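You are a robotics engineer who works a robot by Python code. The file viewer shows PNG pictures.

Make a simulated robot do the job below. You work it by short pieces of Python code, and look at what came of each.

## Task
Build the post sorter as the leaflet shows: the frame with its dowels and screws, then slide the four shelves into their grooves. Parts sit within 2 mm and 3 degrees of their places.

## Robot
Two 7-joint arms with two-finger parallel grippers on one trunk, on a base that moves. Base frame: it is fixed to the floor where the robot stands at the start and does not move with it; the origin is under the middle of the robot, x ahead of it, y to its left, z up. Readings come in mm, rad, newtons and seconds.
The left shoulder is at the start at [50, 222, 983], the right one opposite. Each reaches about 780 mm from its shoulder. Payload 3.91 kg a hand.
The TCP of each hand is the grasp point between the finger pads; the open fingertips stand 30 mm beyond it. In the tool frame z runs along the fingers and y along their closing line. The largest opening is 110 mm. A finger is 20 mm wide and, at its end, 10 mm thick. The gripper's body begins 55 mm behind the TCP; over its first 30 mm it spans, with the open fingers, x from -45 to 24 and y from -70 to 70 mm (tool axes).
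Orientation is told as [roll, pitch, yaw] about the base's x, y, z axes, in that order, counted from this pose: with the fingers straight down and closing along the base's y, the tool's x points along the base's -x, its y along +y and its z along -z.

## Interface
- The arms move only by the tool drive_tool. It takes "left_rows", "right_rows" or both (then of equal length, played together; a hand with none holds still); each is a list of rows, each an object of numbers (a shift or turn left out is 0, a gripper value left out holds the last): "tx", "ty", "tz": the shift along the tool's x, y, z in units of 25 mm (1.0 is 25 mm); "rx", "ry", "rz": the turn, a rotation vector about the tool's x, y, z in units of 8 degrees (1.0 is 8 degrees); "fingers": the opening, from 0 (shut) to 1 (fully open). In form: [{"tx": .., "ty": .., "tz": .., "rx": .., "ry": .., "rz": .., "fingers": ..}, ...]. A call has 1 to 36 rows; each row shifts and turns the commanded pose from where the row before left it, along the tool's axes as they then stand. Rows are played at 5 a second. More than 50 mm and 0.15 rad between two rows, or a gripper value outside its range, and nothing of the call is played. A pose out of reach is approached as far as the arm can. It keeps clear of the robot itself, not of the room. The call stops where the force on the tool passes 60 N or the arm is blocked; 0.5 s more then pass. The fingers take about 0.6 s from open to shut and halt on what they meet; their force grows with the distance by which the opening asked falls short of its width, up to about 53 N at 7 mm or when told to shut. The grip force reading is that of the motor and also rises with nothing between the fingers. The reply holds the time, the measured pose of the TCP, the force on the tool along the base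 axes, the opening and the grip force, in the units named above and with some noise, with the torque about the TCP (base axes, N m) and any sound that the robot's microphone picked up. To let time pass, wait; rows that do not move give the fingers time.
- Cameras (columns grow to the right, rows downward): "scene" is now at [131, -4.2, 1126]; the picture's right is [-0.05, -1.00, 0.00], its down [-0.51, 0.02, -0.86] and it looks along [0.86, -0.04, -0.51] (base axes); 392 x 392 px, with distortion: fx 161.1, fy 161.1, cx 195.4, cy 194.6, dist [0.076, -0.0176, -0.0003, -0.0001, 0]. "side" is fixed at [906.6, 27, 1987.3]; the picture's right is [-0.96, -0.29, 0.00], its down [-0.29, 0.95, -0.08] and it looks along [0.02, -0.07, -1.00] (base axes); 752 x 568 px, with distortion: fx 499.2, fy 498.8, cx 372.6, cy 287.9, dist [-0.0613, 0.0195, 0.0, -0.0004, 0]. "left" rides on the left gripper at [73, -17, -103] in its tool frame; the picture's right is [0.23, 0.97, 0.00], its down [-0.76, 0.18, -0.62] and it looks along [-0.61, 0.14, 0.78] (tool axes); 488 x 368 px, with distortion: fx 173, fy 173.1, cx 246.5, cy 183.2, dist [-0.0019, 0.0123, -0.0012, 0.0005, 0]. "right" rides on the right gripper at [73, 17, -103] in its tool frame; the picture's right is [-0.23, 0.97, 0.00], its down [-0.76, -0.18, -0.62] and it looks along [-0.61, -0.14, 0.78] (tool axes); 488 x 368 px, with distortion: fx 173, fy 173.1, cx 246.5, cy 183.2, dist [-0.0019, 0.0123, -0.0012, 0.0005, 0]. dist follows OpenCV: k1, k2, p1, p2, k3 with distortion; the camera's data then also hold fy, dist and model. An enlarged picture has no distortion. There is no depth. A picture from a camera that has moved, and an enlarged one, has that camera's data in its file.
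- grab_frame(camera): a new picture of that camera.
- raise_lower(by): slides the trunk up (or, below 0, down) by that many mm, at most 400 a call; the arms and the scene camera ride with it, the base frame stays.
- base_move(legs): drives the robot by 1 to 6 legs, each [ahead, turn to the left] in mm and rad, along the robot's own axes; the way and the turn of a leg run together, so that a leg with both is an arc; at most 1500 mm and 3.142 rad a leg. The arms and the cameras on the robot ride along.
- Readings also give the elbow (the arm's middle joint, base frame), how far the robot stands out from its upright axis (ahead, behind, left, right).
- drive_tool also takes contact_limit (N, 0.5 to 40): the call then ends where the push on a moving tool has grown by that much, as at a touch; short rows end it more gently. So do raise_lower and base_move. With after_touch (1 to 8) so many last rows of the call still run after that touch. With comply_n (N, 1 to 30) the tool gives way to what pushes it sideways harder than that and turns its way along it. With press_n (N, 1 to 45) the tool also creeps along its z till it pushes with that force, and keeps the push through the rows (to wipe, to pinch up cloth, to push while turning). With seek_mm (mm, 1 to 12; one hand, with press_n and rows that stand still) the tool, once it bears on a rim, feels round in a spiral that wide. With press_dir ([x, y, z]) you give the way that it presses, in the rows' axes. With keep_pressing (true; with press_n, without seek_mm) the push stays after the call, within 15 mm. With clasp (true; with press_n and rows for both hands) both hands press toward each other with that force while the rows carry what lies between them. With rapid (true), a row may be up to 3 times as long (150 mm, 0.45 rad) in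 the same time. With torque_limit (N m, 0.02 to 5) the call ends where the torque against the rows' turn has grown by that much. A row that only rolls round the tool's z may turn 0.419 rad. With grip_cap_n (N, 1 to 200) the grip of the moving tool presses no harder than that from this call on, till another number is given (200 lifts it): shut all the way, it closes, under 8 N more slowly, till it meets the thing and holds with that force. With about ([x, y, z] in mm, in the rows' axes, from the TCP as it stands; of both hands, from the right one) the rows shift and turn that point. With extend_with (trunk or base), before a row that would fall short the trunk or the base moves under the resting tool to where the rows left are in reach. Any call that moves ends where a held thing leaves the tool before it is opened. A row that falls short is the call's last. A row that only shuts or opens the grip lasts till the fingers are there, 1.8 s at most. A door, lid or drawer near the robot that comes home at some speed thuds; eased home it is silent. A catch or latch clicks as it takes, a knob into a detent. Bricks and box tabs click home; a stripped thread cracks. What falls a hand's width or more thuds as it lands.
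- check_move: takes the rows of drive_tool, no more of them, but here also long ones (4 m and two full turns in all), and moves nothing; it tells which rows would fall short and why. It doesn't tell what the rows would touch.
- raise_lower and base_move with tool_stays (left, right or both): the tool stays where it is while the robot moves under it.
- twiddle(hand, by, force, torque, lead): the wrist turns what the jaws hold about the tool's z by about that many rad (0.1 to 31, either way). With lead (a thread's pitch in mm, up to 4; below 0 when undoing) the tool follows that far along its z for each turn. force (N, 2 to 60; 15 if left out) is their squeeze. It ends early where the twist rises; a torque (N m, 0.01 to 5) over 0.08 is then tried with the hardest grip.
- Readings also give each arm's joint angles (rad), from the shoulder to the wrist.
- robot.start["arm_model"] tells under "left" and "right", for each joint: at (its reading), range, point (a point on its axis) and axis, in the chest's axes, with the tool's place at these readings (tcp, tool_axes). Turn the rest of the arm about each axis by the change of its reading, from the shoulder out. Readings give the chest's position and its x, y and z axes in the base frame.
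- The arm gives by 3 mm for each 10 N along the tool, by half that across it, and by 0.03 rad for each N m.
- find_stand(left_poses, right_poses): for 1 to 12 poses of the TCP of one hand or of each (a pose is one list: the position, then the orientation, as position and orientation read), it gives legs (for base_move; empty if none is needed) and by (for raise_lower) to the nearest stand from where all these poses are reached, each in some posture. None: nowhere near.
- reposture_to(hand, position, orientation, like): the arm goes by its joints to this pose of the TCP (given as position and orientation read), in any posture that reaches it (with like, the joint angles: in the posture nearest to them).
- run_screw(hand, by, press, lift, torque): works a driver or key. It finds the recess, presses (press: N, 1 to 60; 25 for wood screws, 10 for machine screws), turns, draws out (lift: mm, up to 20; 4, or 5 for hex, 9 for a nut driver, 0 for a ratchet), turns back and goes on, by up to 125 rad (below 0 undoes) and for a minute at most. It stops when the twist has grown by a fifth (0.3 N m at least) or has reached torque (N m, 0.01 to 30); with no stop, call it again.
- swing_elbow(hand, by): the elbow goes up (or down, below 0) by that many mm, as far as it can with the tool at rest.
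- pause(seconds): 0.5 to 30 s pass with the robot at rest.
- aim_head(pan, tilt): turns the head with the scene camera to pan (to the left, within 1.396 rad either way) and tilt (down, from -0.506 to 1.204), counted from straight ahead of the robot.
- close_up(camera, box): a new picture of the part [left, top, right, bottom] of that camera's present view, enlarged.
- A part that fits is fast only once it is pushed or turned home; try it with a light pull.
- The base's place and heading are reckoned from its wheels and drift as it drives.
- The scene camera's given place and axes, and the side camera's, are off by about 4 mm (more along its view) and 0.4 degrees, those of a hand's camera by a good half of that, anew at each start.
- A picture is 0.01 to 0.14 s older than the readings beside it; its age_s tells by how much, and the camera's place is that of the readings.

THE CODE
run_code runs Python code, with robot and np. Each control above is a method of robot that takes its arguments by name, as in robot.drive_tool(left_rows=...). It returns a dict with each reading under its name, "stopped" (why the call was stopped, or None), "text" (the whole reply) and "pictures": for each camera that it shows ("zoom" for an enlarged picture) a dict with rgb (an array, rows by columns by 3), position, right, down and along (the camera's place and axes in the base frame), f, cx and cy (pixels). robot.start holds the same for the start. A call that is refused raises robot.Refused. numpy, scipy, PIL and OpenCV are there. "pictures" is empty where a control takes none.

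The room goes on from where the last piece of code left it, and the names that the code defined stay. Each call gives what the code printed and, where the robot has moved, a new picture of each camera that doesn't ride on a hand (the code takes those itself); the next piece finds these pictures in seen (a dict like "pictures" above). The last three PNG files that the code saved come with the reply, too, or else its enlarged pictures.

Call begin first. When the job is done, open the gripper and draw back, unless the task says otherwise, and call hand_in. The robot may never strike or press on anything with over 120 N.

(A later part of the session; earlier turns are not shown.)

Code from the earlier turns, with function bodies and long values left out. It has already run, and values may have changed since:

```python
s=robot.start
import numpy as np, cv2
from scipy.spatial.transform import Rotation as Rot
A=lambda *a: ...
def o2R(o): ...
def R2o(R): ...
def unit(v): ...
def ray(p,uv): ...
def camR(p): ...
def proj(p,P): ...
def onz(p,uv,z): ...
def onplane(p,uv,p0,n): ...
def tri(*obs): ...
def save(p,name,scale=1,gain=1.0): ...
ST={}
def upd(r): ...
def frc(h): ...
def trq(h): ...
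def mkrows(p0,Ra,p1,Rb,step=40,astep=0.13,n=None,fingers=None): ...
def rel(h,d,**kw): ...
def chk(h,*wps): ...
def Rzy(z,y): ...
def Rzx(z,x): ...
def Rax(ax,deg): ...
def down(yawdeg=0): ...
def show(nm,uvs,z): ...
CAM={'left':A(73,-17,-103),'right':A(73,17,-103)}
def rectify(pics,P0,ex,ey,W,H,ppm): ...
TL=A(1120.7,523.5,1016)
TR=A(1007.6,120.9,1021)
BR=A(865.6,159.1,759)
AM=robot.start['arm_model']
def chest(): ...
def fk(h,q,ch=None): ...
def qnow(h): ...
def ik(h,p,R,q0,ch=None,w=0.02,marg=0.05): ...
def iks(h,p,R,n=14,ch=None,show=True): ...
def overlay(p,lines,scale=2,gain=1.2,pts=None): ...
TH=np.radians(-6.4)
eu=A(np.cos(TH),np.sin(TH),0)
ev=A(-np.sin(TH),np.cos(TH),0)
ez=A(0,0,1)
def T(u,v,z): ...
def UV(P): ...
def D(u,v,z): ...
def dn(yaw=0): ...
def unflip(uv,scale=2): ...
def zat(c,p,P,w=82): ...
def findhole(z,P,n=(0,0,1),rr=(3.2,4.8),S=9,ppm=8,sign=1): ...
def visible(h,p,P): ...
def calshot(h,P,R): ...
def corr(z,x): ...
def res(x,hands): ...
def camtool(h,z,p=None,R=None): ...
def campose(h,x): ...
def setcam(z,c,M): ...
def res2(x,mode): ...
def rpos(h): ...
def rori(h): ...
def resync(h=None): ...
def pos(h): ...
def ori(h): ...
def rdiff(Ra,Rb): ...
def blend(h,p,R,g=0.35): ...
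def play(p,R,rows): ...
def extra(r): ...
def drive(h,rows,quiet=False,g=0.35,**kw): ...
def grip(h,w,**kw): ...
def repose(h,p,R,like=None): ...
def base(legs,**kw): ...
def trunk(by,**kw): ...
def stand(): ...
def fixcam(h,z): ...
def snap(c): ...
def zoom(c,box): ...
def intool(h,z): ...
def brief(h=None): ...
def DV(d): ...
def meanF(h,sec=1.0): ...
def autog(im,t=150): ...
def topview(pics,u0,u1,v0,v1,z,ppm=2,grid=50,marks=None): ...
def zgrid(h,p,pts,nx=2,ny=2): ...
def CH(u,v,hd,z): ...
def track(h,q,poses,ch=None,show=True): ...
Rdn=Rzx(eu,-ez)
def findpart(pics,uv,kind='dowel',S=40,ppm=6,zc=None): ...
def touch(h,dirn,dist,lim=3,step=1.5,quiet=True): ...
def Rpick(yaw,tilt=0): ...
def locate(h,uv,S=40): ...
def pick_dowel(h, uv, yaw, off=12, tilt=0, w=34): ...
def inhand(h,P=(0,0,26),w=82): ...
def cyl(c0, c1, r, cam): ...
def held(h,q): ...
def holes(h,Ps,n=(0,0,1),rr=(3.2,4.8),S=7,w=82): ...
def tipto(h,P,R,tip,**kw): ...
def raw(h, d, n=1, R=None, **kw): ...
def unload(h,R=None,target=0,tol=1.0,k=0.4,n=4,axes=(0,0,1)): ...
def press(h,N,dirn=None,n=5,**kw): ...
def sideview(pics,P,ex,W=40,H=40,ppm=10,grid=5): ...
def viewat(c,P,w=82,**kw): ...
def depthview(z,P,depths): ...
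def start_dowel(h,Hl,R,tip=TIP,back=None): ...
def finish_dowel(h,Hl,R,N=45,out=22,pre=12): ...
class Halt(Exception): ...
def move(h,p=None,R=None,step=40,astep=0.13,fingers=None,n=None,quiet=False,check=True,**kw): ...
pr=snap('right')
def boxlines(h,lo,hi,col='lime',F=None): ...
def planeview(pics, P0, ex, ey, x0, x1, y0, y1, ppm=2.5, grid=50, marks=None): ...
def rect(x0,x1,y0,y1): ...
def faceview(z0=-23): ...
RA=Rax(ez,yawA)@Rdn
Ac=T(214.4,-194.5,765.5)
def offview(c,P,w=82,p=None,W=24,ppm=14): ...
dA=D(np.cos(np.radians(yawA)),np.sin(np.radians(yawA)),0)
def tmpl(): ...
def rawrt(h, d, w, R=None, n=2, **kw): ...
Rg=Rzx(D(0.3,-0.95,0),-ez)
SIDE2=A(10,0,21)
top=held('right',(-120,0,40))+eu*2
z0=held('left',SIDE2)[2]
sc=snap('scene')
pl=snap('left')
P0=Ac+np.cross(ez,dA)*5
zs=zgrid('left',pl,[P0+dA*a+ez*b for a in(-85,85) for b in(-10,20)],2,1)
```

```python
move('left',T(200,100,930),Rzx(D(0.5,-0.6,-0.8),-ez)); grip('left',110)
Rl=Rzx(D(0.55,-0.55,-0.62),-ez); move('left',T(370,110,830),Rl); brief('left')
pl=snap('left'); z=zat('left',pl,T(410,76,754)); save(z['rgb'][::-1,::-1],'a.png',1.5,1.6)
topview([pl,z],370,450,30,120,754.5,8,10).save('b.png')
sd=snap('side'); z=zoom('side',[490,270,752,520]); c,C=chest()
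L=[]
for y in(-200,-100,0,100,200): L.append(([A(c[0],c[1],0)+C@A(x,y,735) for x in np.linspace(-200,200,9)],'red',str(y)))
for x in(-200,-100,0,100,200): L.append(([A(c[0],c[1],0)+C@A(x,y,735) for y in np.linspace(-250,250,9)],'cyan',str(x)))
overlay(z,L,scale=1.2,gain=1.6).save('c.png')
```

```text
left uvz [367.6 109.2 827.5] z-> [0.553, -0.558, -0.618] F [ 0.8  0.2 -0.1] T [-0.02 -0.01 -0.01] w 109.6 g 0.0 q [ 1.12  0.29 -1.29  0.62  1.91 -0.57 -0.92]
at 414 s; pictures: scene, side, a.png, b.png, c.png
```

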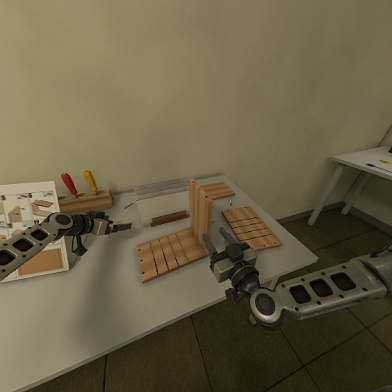

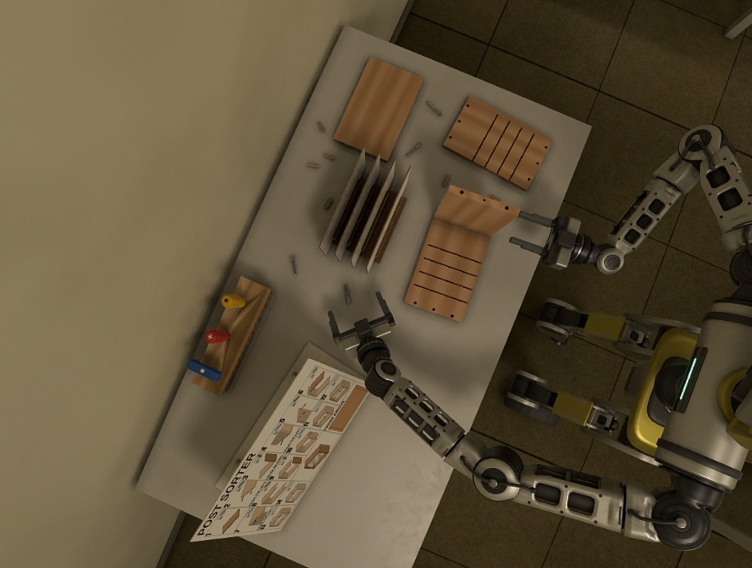

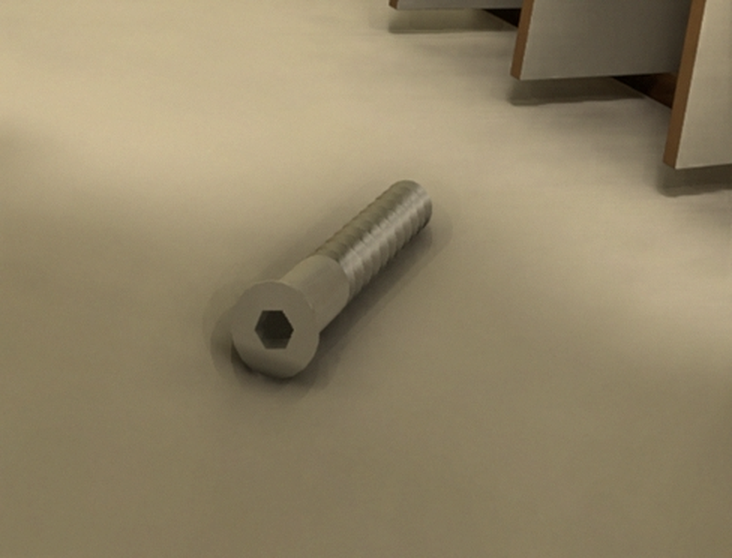

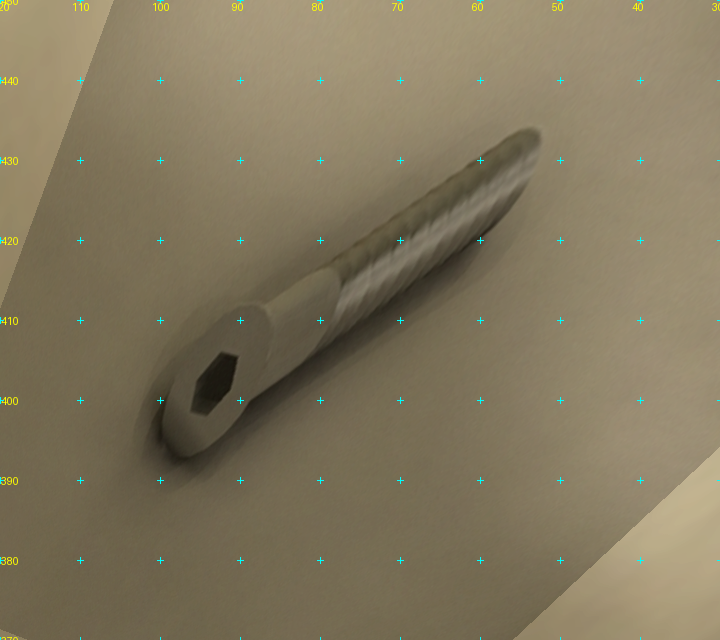

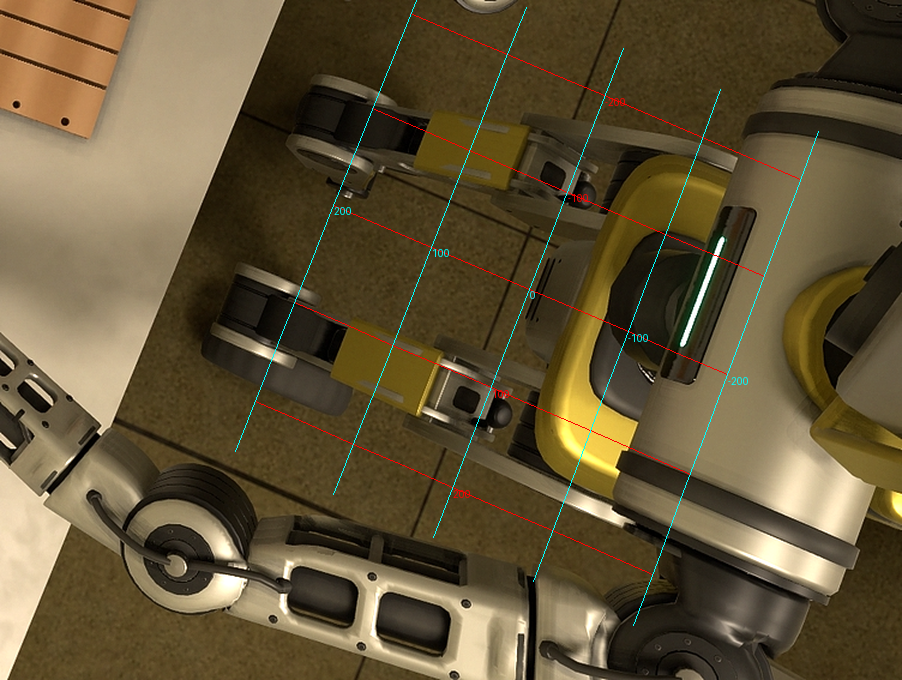

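```python
OB={}
def setbox(n,u0,u1,v0,v1,z0,z1,yaw=0): OB[n]=(T((u0+u1)/2,(v0+v1)/2,(z0+z1)/2),Rax(ez,np.degrees(TH)+yaw),A(u1-u0,v1-v0,z1-z0)/2)
setbox('table',4,704,-570,730,720,749.5); setbox('rack',355,500,-240,25,750,905); setbox('block',575,650,155,390,750,830); setbox('wall',715,800,-2000,2000,0,2500)
setbox('yellow',595,630,178,212,830,955); setbox('red',603,638,261,295,830,955)
_ex=unit(TR-TL);_ey=BR-TR;_ey=unit(_ey-_ex*(_ey@_ex)); OB['leaflet']=(TL+_ex*210+_ey*150,np.array([_ex,_ey,np.cross(_ex,_ey)]).T,A(212,152,4))
setbox('work',135,290,-210,-185,750,1006)
def bodypts(h,P,R,pts):
    S=[]
    for t in np.linspace(0.3,1,5): S.append((pts[1]+(pts[3]-pts[1])*t,55,'upper'))
    for t in np.linspace(0.2,1,6): S.append((pts[3]+(pts[5]-pts[3])*t,48,'fore'))
    S.append((P+R@A(0,0,-140),45,'wrist'))
    for y in(-55,-20,20,55):
        for z in(-70,-100): S.append((P+R@A(2,y,z),22,'body'))
    S.append((P+R@A(-25,0,-80),24,'body')); S.append((P+R@A(83,np.sign(CAM[h][1])*19,-115),26,'cam'))
    for y in(-1,1):
        for z in(-30,0,20): S.append((P+R@A(0,y*(ST[h+'_grip_width']/2+6),z),10,'finger'))
    return S
def sdist(p,ob):
    c,R,e=ob; q=np.abs(R.T@(p-c))-e; return np.linalg.norm(np.maximum(q,0))+min(q.max(),0)
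def ikmin(h,p,R,q0):
    rg=np.array(AM[h]['range']); lo=rg[:,0]-0.01;hi=rg[:,1]+0.01; q=q0.copy(); ch=chest(); ax=np.array(AM[h]['axis'])
    for it in range(6):
        P,Tt,pts=fk(h,q,ch); e=np.r_[(p-P)/200,rdiff(Tt,R)]
        if np.abs(e).max()<0.005: break
        J=np.zeros((6,7))
        for i in range(7):
            d=np.zeros(7);d[i]=1e-4; P2,T2,_=fk(h,q+d,ch); J[:,i]=np.r_[(P2-P)/200,rdiff(Tt,T2)]/1e-4
        q=np.clip(q+J.T@np.linalg.solve(J@J.T+0.002*np.eye(6),e),lo,hi)
    return q,fk(h,q,ch)[2]
def clearance(h,p,R,skip=()):
    p0,Ra=pos(h),ori(h); rv=rdiff(Ra,R); n=int(max(1,np.ceil(np.linalg.norm(rv)/0.2),np.ceil(np.linalg.norm(p-p0)/35))); q=qnow(h); worst={}
    o='left' if h=='right' else 'right'; So=bodypts(o,pos(o),ori(o),fk(o,qnow(o))[2])
    for i in range(1,n+1):
        P=p0+(p-p0)*i/n; Q=Rot.from_rotvec(rv*i/n).as_matrix()@Ra; q,pts=ikmin(h,P,Q,q)
        for c,r,nm in bodypts(h,P,Q,pts):
            for k,ob in OB.items():
                if k in skip or (nm=='finger' and (k in('table','work') or k.startswith('w_'))): continue
                worst[nm,k]=min(worst.get((nm,k),1e9),sdist(c,ob)-r)
            worst[nm,'arm']=min(worst.get((nm,'arm'),1e9),min(np.linalg.norm(c-c2)-r-r2 for c2,r2,_ in So))
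    return {k:int(v) for k,v in worst.items() if v<(25 if k[0] in('upper','fore') else 8)}
_move=move
def move(h,p=None,R=None,force=False,skip=(),**kw):
    p=pos(h) if p is None else np.array(p,float); R=ori(h) if R is None else R
    if np.linalg.norm(p-pos(h))>25 or np.linalg.norm(rdiff(ori(h),R))>0.1:
        w=clearance(h,p,R,skip)
        if w:
            print('  near:',h,UV(p).round(),w)
            if not force and any(v<(8 if k[0] in('upper','fore') else 0) for k,v in w.items()): raise Halt('clearance')
    return _move(h,p,R,**kw)
def RF(x,y,z):
    c,C=chest(); return A(c[0],c[1],0)+C@A(x,y,0)+ez*z
def hdg(): c,C=chest(); return np.degrees(np.arctan2(C[1,0],C[0,0])-TH)
print(clearance('left',pos('left'),ori('left')))
move('left',T(250,110,900),Rl,force=True); move('left',T(100,150,1050),dn(-20)); move('left',RF(330,220,1130),dn(0))
move('right',T(90,-300,1100),Rzx(D(1,0.2,-0.3),-ez)); move('right',RF(330,-250,1130),dn(0)); brief()
print(UV(onz(snap('side'),[(308,359),(191,541)],1018)))
```

```text
{}
Traceback (most recent call last):
  File "code64", line 56, in <module>
    move('right',T(90,-300,1100),Rzx(D(1,0.2,-0.3),-ez)); move('right',RF(330,-250,1130),dn(0)); brief()
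    ~~~~^^^^^^^^^^^^^^^^^^^^^^^^^^^^^^^^^^^^^^^^^^^^^^^^
  File "code64", line 50, in move
    return _move(h,p,R,**kw)
  File "code47", line 11, in move
    if 'every row is in reach' not in t: raise Halt(h+' '+str(UV(p).round())+' '+t)
                                         ^^^^^^^^^^^^^^^^^^^^^^^^^^^^^^^^^^^^^^^^^^
Halt: right [  90. -300. 1100.] right hand would fall short: row 4, 5, 6 (row 4: joint 4 at its end (1 is at the shoulder); short by 36.0 mm and 0.052 rad; the last pose is in reach with the trunk moved by -50.0 mm; with extend_with the robot looks for a place from which the rows are in reach)
at 419 s; pictures: scene, side
```

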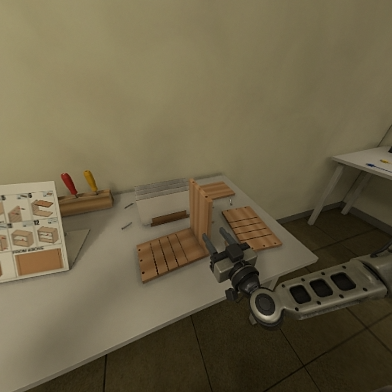

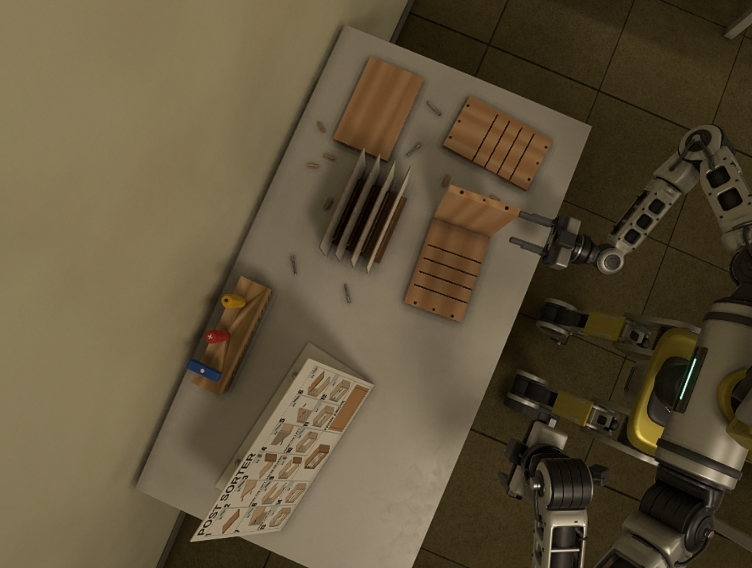

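```python
move('right',T(80,-100,930),RA); move('right',RF(425,-100,1090),Rdn); brief()
print(UV(onz(snap('side'),[(308,359),(191,541)],1018)))
def goto(u,v,hd,back=False):
    c,C=chest(); p=UV(c); d=A(u-p[0],v-p[1]); L=np.linalg.norm(d); h0=hdg(); wrap=lambda a:(a+180)%360-180
    a=np.degrees(np.arctan2(d[1],d[0]))+(180 if back else 0); legs=[]
    if L>3: legs=[[0,np.radians(wrap(a-h0))],[-L if back else L,0]]; h0=a
    legs.append([0,np.radians(wrap(hd-h0))]); r=base(legs); stand(); return r
goto(-190,190,-45)
upd(robot.aim_head(pan=0.6,tilt=0.6))
def bodyview():
    c,C=chest(); sd=snap('side'); uv=proj(sd,A(c[0],c[1],735)); z=zoom('side',[max(0,uv[0]-130),max(0,uv[1]-110),min(752,uv[0]+110),min(568,uv[1]+110)])
    L=[([A(c[0],c[1],0)+C@A(x,y,735) for x,y in [(-130,185),(20,150),(20,-150),(-130,-185)]],'red','')]
    return overlay(z,L,scale=1.0,gain=1.6)
bodyview().save('a.png')
```

```text
left uvz [  11.2  214.9 1130. ] z-> [-0.003, -0.0, -1.0] F [ 0.4 -0.3  0.3] T [0.01 0.04 0.  ] w 109.6 g 0.0 q [ 2.1   1.   -1.54  2.08  2.07 -1.83  1.16]
right uvz [ 104.3 -103.7 1088.7] z-> [1.0, -0.0, -0.006] F [ 0.9  0.1 -0.3] T [-0.01  0.04  0.01] w 49.6 g 0.1 q [ 0.92  0.59 -1.25  2.48  2.69  1.71 -1.94]
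[[ 409.16  234.1  1018.  ]
 [ 477.02  641.8  1018.  ]]
stand uv [-196.  188. 1146.] heading -43.5
at 439 s; pictures: scene, side, a.png
```

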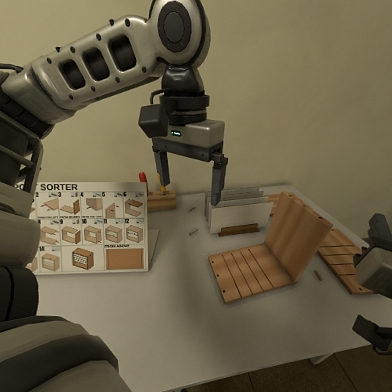

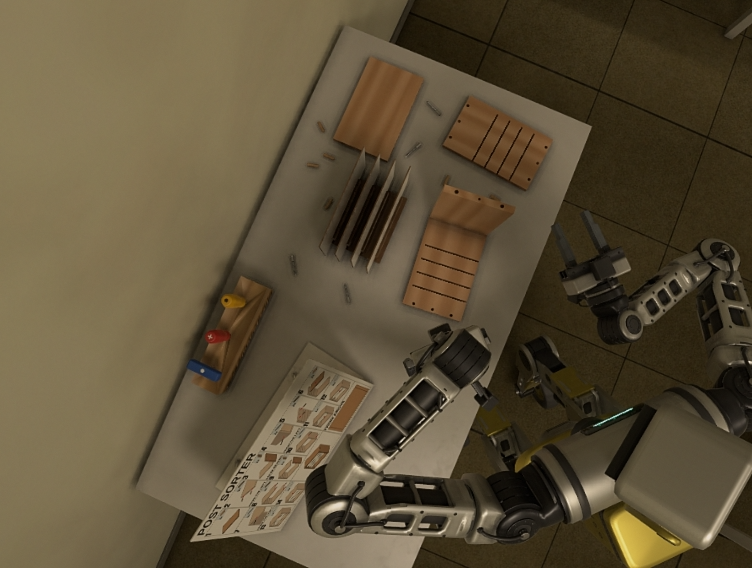

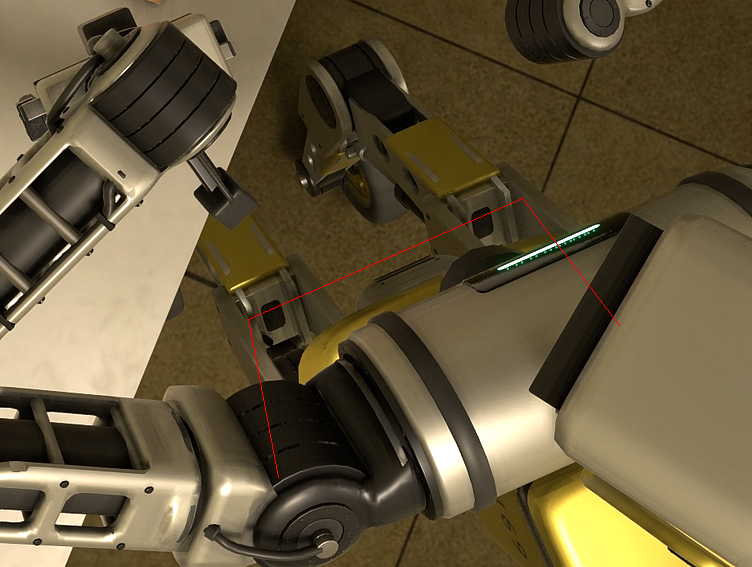

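```python
sd2=snap('side')
a=sd['rgb'][165:335,390:540]; b=sd2['rgb'][165:335,390:540]
save(np.hstack([a,b,np.clip(np.abs(a.astype(int)-b)*3,0,255).astype(np.uint8)]),'a.png',2.6,1.3)
```

```text
at 439 s; pictures: a.png
```

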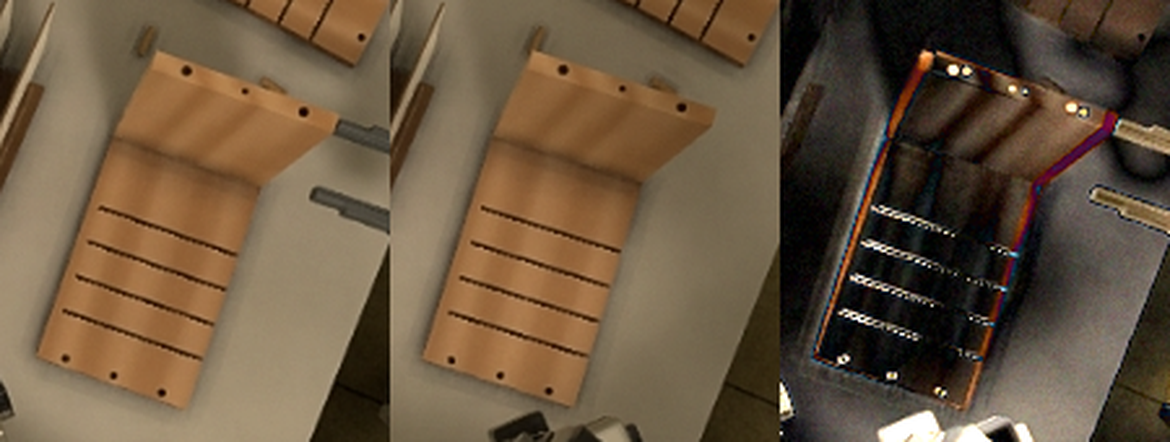

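```python
HELD={}
def baseclear(legs):
    c,C=chest(); S=[]
    for h in('left','right'):
        S+=[(C.T@(p-c),r,h+nm) for p,r,nm in bodypts(h,pos(h),ori(h),fk(h,qnow(h))[2])]
        S+=[(C.T@(held(h,q)-c),5,h+'held') for q in HELD.get(h,[])]
    S+=[(A(x,y,735-c[2]),0,'thigh') for x,y in [(-130,185),(20,150),(20,0),(20,-150),(-130,-185),(-290,150),(-290,-150)]]
    worst={}
    for a,t in legs:
        n=int(max(1,abs(a)/30,abs(t)/0.06))
        for i in range(n):
            C=Rax(ez,np.degrees(t/n/2))@C; c=c+C[:,0]*a/n; C=Rax(ez,np.degrees(t/n/2))@C
            for p,r,nm in S:
                for k,ob in OB.items(): worst[nm,k]=min(worst.get((nm,k),1e9),sdist(c+C@p,ob)-r)
    return {k:int(v) for k,v in worst.items() if v<30}
_base=base
def base(legs,force=False,**kw):
    w=baseclear(legs)
    if w:
        print('  near:',w)
        if not force and min(w.values())<15: raise Halt('base clearance')
    return _base(legs,**kw)
setbox('work',140,305,-215,-185,750,1006)
trunk(50); stand()
move('left',T(330,230,1130),dn(0)); move('left',T(560,300,1070),Rax(ev,-8)@dn(0)); brief('left')
pk1=snap('left'); zk1=zat('left',pk1,T(610,350,930),130); save(pk1['rgb'][::-1,::-1],'a.png',1.5); 
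topview([pk1,zk1],540,690,290,420,940,5,20).save('b.png')
```

```text
TRUNK the arm was blocked (the scanner: something stands in the trunk's way); the commanded pose is now the measured one []
stand uv [-196.  188. 1161.] heading -43.5
left uvz [ 558.2  299.1 1069.4] z-> [0.138, -0.004, -0.99] F [-0.4 -0.1  0. ] T [-0.02 -0.01  0.01] w 109.6 g 0.0 q [ 1.87  1.16 -1.7   0.89  1.51 -1.63  0.47]
at 444 s; pictures: scene, side, a.png, b.png
```

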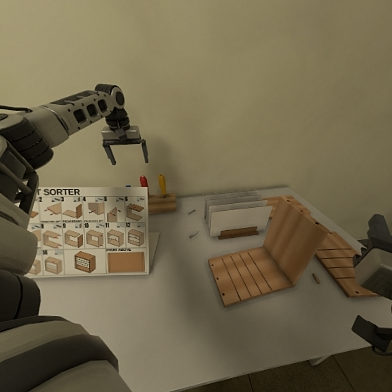

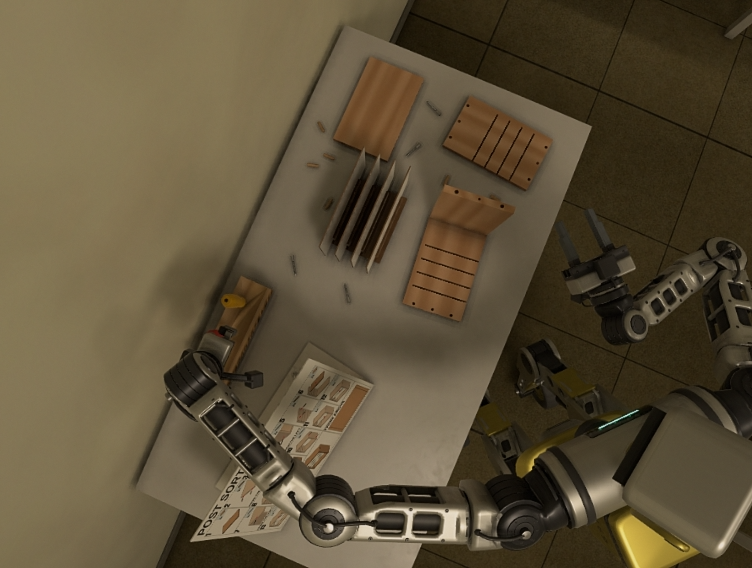

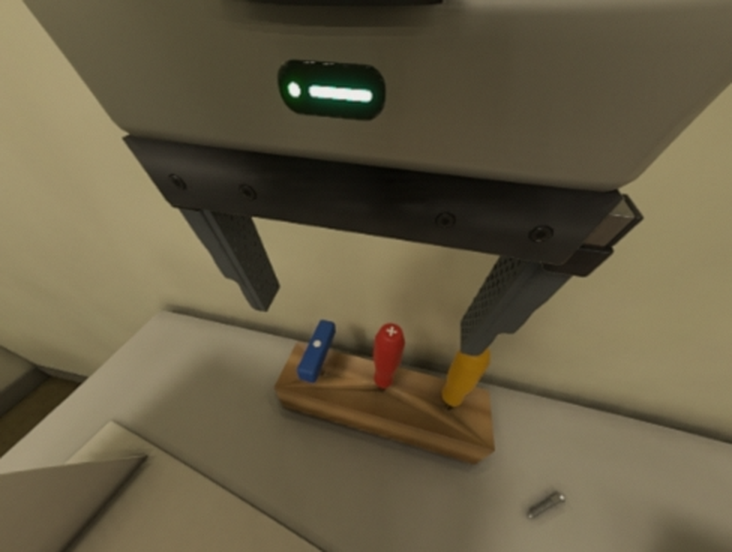

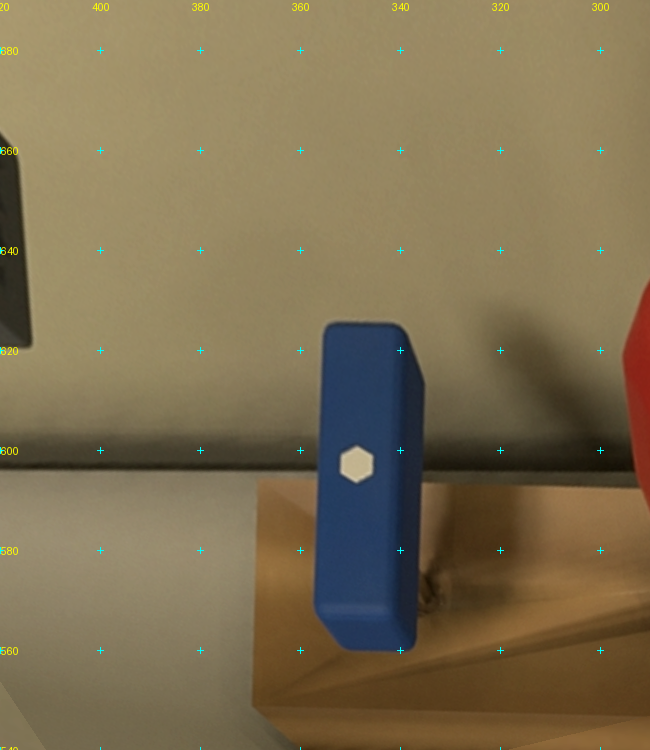

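```python
print(UV(tri((zk1,proj(zk1,T(597.3,348.8,940))),(s['pictures']['side'],(202,371)))[0]))
move('left',T(330,230,1130),dn(0))
Rs=Rzx(D(0,1,-0.5),-ez)
move('right',T(-20,-160,980),Rzx(D(1,0,-0.4),-ez)); move('right',T(-40,-80,850),Rs); brief('right')
pr=snap('right'); c,C=chest()
save(pr['rgb'][::-1,::-1],'a.png',1.6,1.2)
planeview([pr],T(0,230,0),eu*-1,ez,-150,300,450,950,ppm=1.6).save('b.png')
```

```text
[624.1  363.35 893.2 ]
Traceback (most recent call last):
  File "code68", line 5, in <module>
    move('right',T(-20,-160,980),Rzx(D(1,0,-0.4),-ez)); move('right',T(-40,-80,850),Rs); brief('right')
    ~~~~^^^^^^^^^^^^^^^^^^^^^^^^^^^^^^^^^^^^^^^^^^^^^^
  File "code64", line 50, in move
    return _move(h,p,R,**kw)
  File "code47", line 11, in move
    if 'every row is in reach' not in t: raise Halt(h+' '+str(UV(p).round())+' '+t)
                                         ^^^^^^^^^^^^^^^^^^^^^^^^^^^^^^^^^^^^^^^^^^
Halt: right [ -20. -160.  980.] right hand would fall short: row 1, 2, 3, 4, 5, 6, 7 (row 1: joint 4 at its end (1 is at the shoulder); short by 8.0 mm and 0.052 rad; another posture of the arm reaches the last pose; with extend_with the robot looks for a place from which the rows are in reach)
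at 446 s; pictures: scene, side
```

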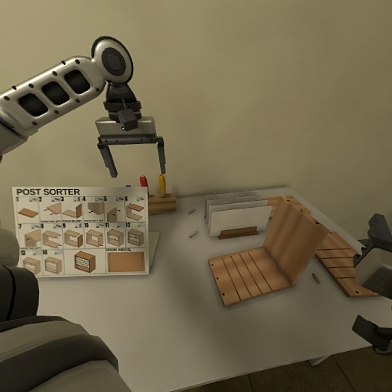

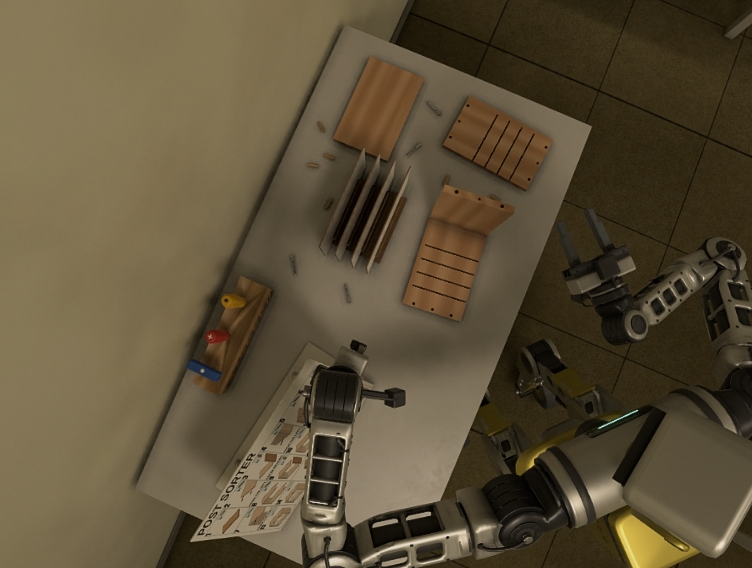

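```python
move('right',pos('right')+D(10,-30,-170)); move('right',T(40,-170,880),Rzx(D(1,0.2,-0.4),-ez)); move('right',T(-40,-80,850),Rs); brief('right')
pr=snap('right'); c,C=chest()
save(pr['rgb'][::-1,::-1],'a.png',1.6,1.2)
planeview([pr],T(0,230,0),eu*-1,ez,-150,300,450,950,ppm=1.6).save('b.png')
```

```text
right uvz [-39.6 -81.  850.3] z-> [-0.004, 0.895, -0.446] F [ 0.2  0.7 -0.1] T [ 0.01 -0.04  0.02] w 49.6 g 0.0 q [ 1.    0.77 -1.55  1.63  2.29 -1.27 -1.81]
at 452 s; pictures: scene, side, a.png, b.png
```

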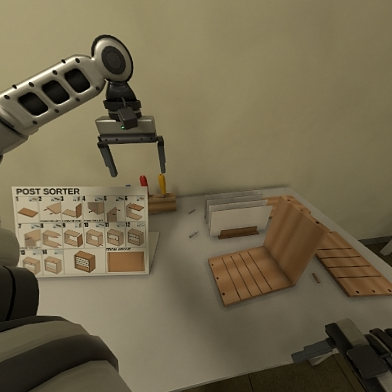

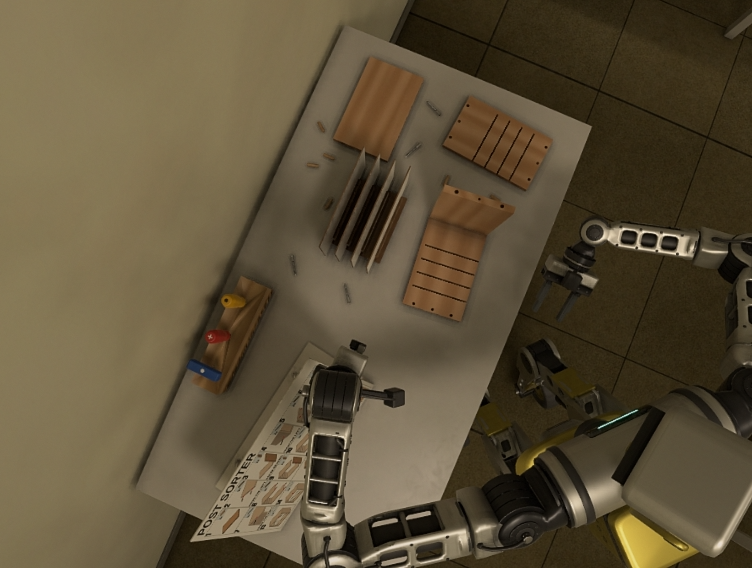

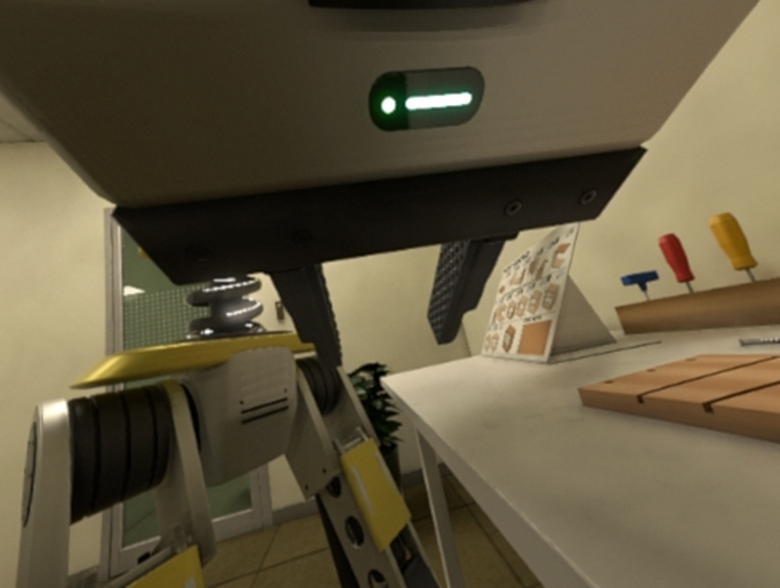

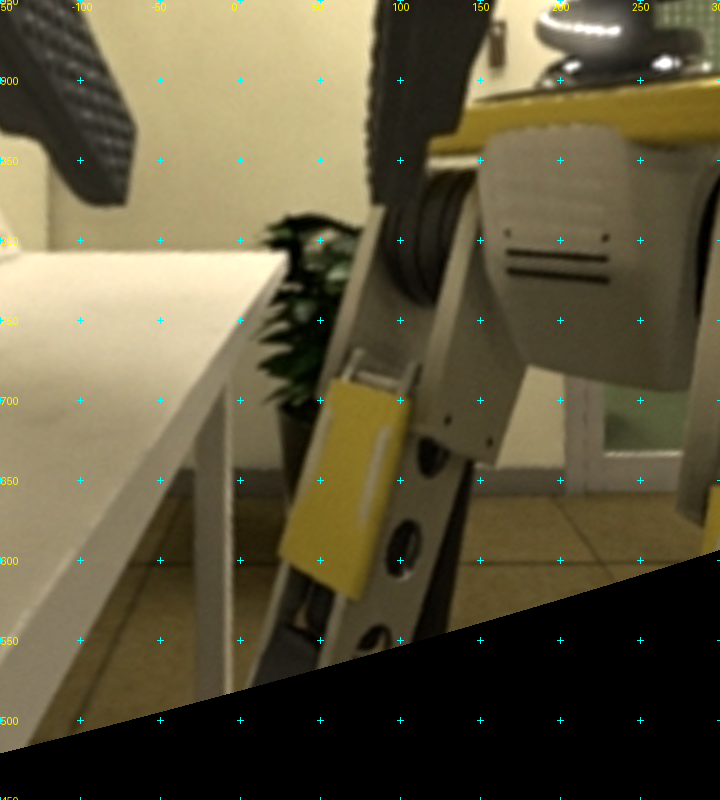

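```python
move('right',T(-60,-80,930),Rs); move('left',T(200,230,1150),dn(0))
trunk(-55); stand()
base([[-100,0]]); goto(-175,262,-45)
def gapview():
    pr=snap('right'); c,C=chest(); v=UV(c)[1]+90; print('cam',UV(pr['position']).round())
    return planeview([pr],T(0,v,0),eu*-1,ez,-60,200,560,900,ppm=2,grid=20)
c,C=chest(); move('right',T(0,UV(c)[1]-270,850),Rs); gapview().save('a.png')
```

```text
stand uv [-196.  188. 1108.] heading -43.5
  near: {('rightupper', 'work'): 11, ('rightfore', 'work'): 20}
Traceback (most recent call last):
  File "code70", line 4, in <module>
    base([[-100,0]]); goto(-175,262,-45)
                      ~~~~^^^^^^^^^^^^^^
  File "code65", line 8, in goto
    legs.append([0,np.radians(wrap(hd-h0))]); r=base(legs); stand(); return r
                                                ~~~~^^^^^^
  File "code67", line 22, in base
    if not force and min(w.values())<15: raise Halt('base clearance')
                                         ^^^^^^^^^^^^^^^^^^^^^^^^^^^^
Halt: base clearance
at 457 s; pictures: scene, side
```

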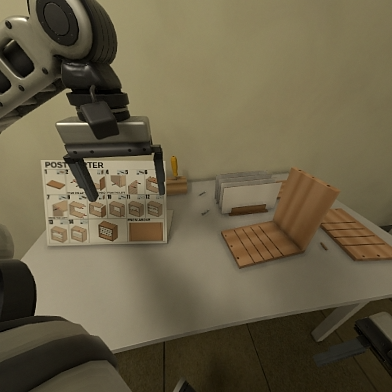

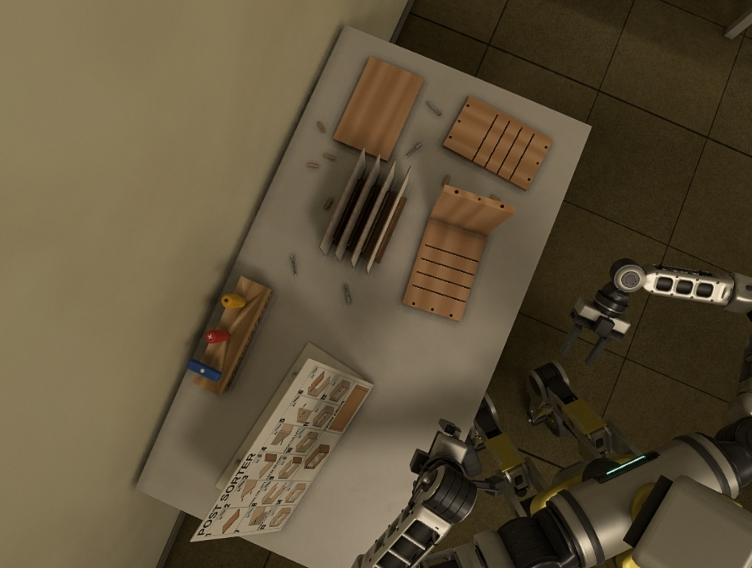

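```python
stand()
goto(-180,240,-45)
def gapview():
    pr=snap('right'); c,C=chest(); v=UV(c)[1]+90; print('cam',UV(pr['position']).round())
    return planeview([pr],T(0,v,0),eu*-1,ez,-60,200,560,900,ppm=2,grid=20)
c,C=chest(); move('right',T(0,UV(c)[1]-270,850),Rs); gapview().save('a.png')
```

```text
stand uv [-268.  257. 1108.] heading -44.0
  near: {('rightfore', 'work'): 28}
stand uv [-183.  241. 1107.] heading -44.7
cam [ -18. -154.  830.]
at 463 s; pictures: scene, side, a.png
```

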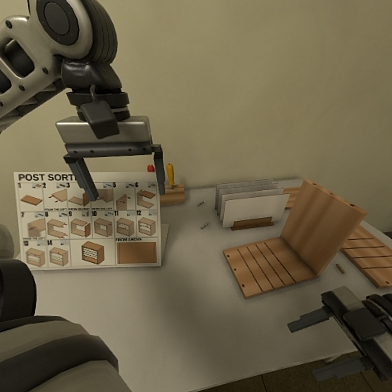

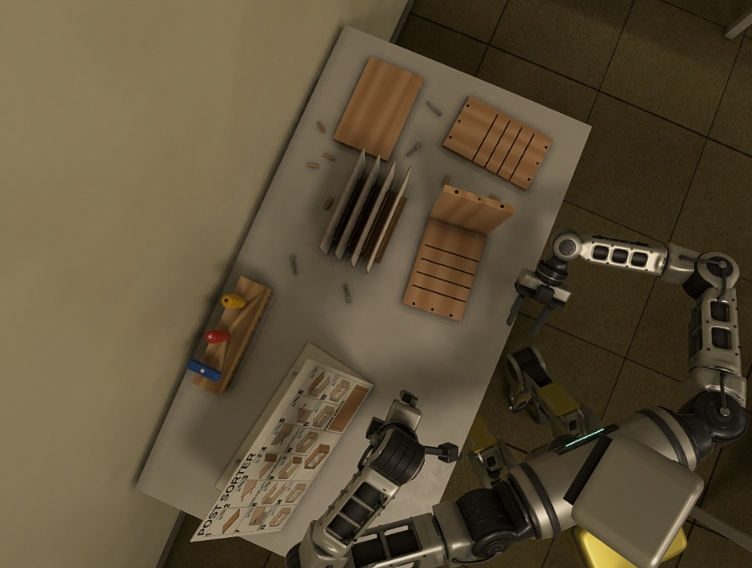

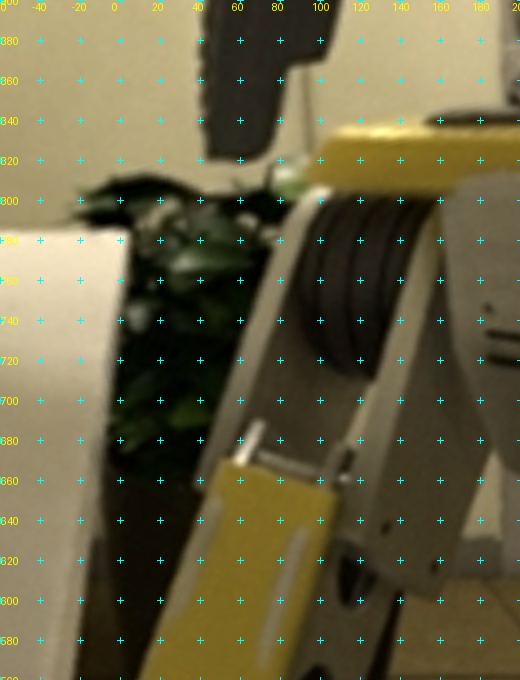

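```python
move('right',T(-35,UV(c)[1]-270,860),Rs)
base([[25,0]],force=True); base([[23,0]],force=True); stand()
gapview().save('a.png')
KEY=T(624,363,893)
chk('left',(T(450,200,1090),dn(0)),(T(610,330,1010),dn(0)),(KEY+ez*40,dn(0)),(KEY-ez*8,dn(0)))
move('left',T(450,200,1090),dn(0)); move('left',T(590,350,1000),Rax(ev,-3)@dn(0)); brief('left')
pk2=snap('left'); zk2=zat('left',pk2,KEY,150); topview([pk2,zk2],570,680,310,420,893,6,10).save('b.png')
```

```text
BASE stopped in leg 1: the robot was blocked (the scanner: something stands in the base's way); the commanded pose is now the measured one []
BASE stopped in leg 1: the robot was blocked (the scanner: something stands in the base's way); the commanded pose is now the measured one []
stand uv [-183.  240. 1108.] heading -44.4
cam [ -54. -155.  842.]
left hand would fall short: row 4, 5, 6 (row 4: the arm is stretched; short by 32.0 mm and 0.0 rad; no clear posture reaches the last pose from here; it does with the base 200.0 mm ahead and 0.0 to the left; it does with the tool turned by [-0.052, -0.524, 0.0] rad about the base axes; with extend_with the robot looks for a place from which the rows are in reach)
  !err left [-4.25 -3.65 -0.1 ] 0.002
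  !err left [3.45 1.79 0.9 ] 0.003
left uvz [ 593.4  351.8 1000.9] z-> [0.054, -0.001, -0.999] F [ 0.4 -0.2  0.5] T [0.01 0.02 0.01] w 109.6 g 0.0 q [ 1.82  0.98 -1.77  0.48  1.61 -1.65  0.26]
at 473 s; pictures: scene, side, a.png, b.png
```

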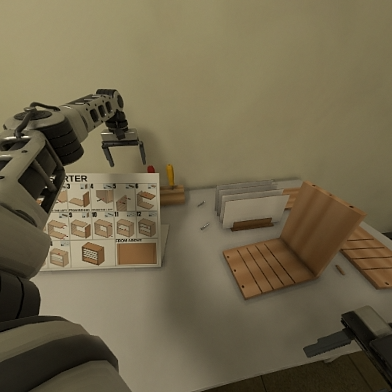

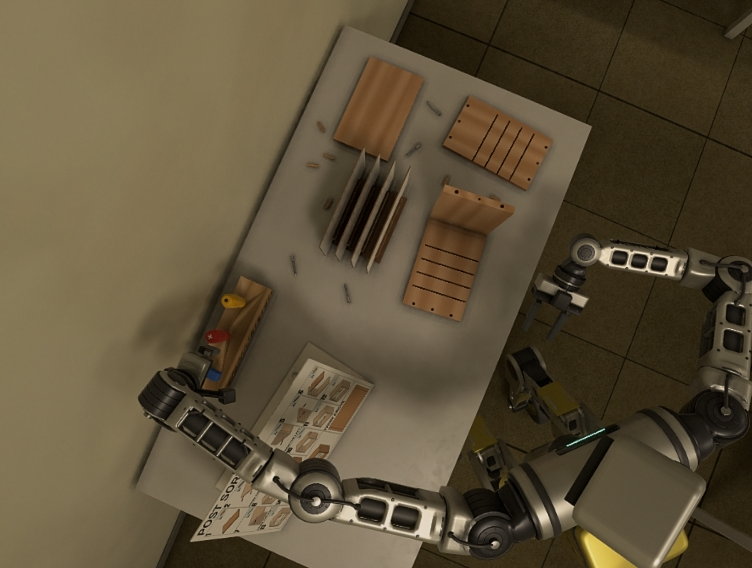

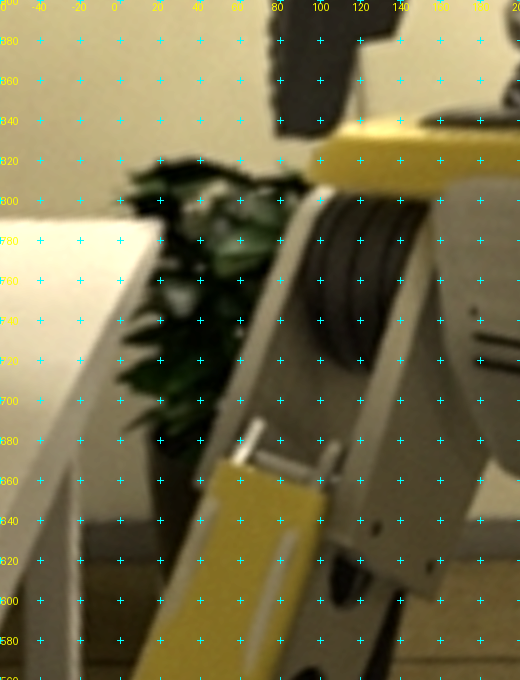

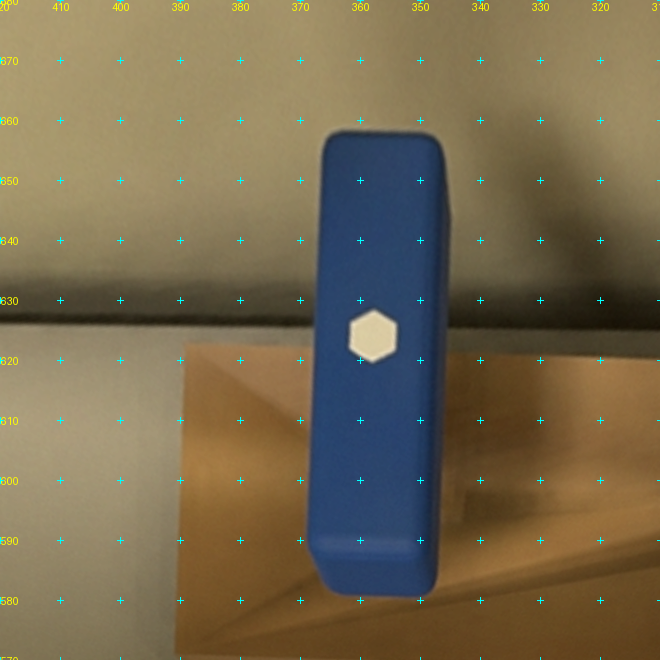

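```python
KEY=T(624,358,893); setbox('key',587,660,347,370,830,895)
move('left',T(450,200,1090),dn(0)); move('left',T(250,200,1080),dn(0))
move('right',T(30,-130,900),Rzx(D(1,0.5,-0.5),-ez)); move('right',T(80,-170,890),Rzx(D(1,0,-0.45),-ez)); brief('right')
pr=snap('right'); zs=zgrid('right',pr,[T(u,v,765.5) for u in(125,290) for v in(-215,45)],2,2)
topview([pr]+zs,110,310,-230,60,765.5,3,20).save('a.png')
```

```text
right uvz [  78.6 -170.2  890. ] z-> [0.913, -0.002, -0.408] F [ 0.3 -1.1 -0.4] T [0.01 0.02 0.03] w 49.6 g 0.1 q [ 1.79  0.84 -2.41  2.06  2.51  0.45 -0.91]
at 480 s; pictures: scene, side, a.png
```

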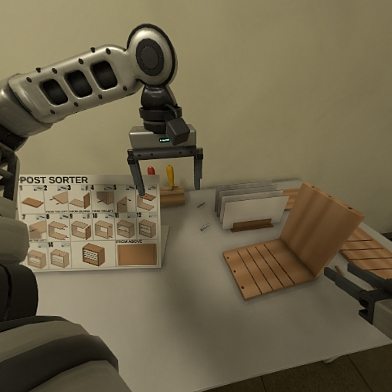

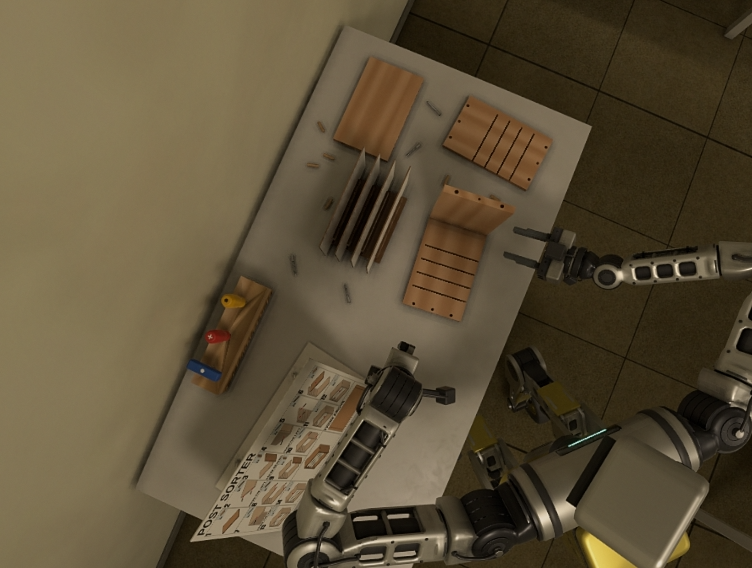

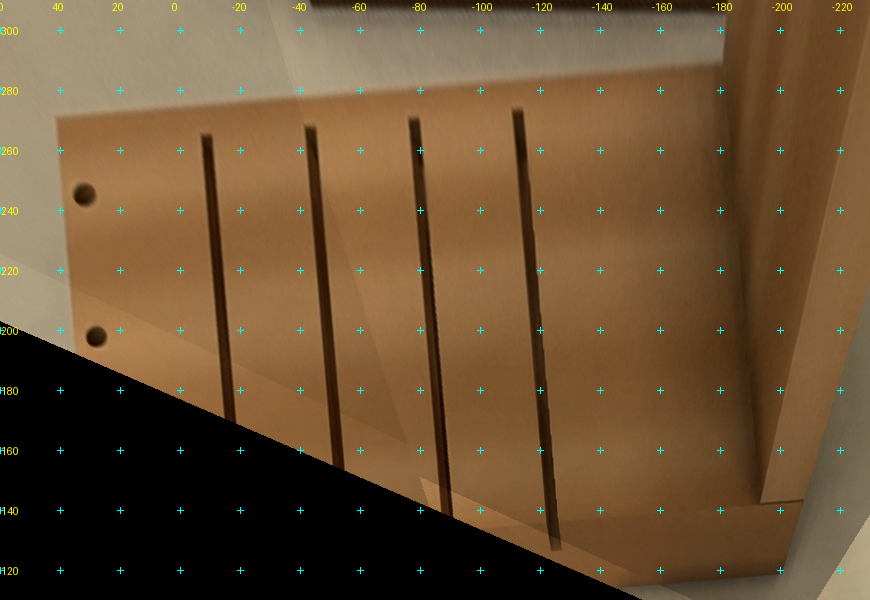

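```python
yawA=4.7; RA=Rax(ez,yawA)@Rdn; dA=RA[:,2]; E0=T(143,-201,875)
move('right',E0-dA*55,RA); brief('right')
move('right',E0+dA*43,RA,step=8,contact_limit=4,skip=('work',)); grip('right',0); brief('right'); print(meanF('right'))
pr0=snap('right'); sc0=snap('scene')
raw('right',ez*18,6,RA); print(meanF('right',2),DV(trq('right'))); brief('right')
pr1=snap('right'); sc=snap('scene')
save(np.hstack([pr0['rgb'],pr1['rgb']]),'a.png',1.1); save(zat('scene',sc,T(200,-100,790),110),'b.png',1.6,1.2)
```

```text
right uvz [  88.5 -203.4  875.9] z-> [0.996, 0.085, -0.0] F [-0.1  0.5  0.8] T [ 0.01 -0.02  0.01] w 49.6 g 0.1 q [ 1.31  0.92 -2.04  1.75  1.42  0.63 -0.14]
right uvz [ 186.6 -197.1  874.3] z-> [0.996, 0.085, -0.003] F [-0.2  0.3 -0.2] T [-0.01  0.04  0.03] w 14.7 g 53.1 q [ 1.28  0.63 -1.95  1.47  1.52  0.56 -0.14]
[-0.23 -0.25  0.07]
[-0.27 -0.14 -7.37] [-0.49  0.18  0.01]
right uvz [ 187.2 -196.1  892.5] z-> [0.996, 0.085, -0.002] F [-1.4  0.1 -7.4] T [-0.49  0.18  0.01] w 14.7 g 53.1 q [ 1.3   0.65 -1.92  1.52  1.55  0.52 -0.18]
at 491 s; pictures: scene, side, a.png, b.png
```

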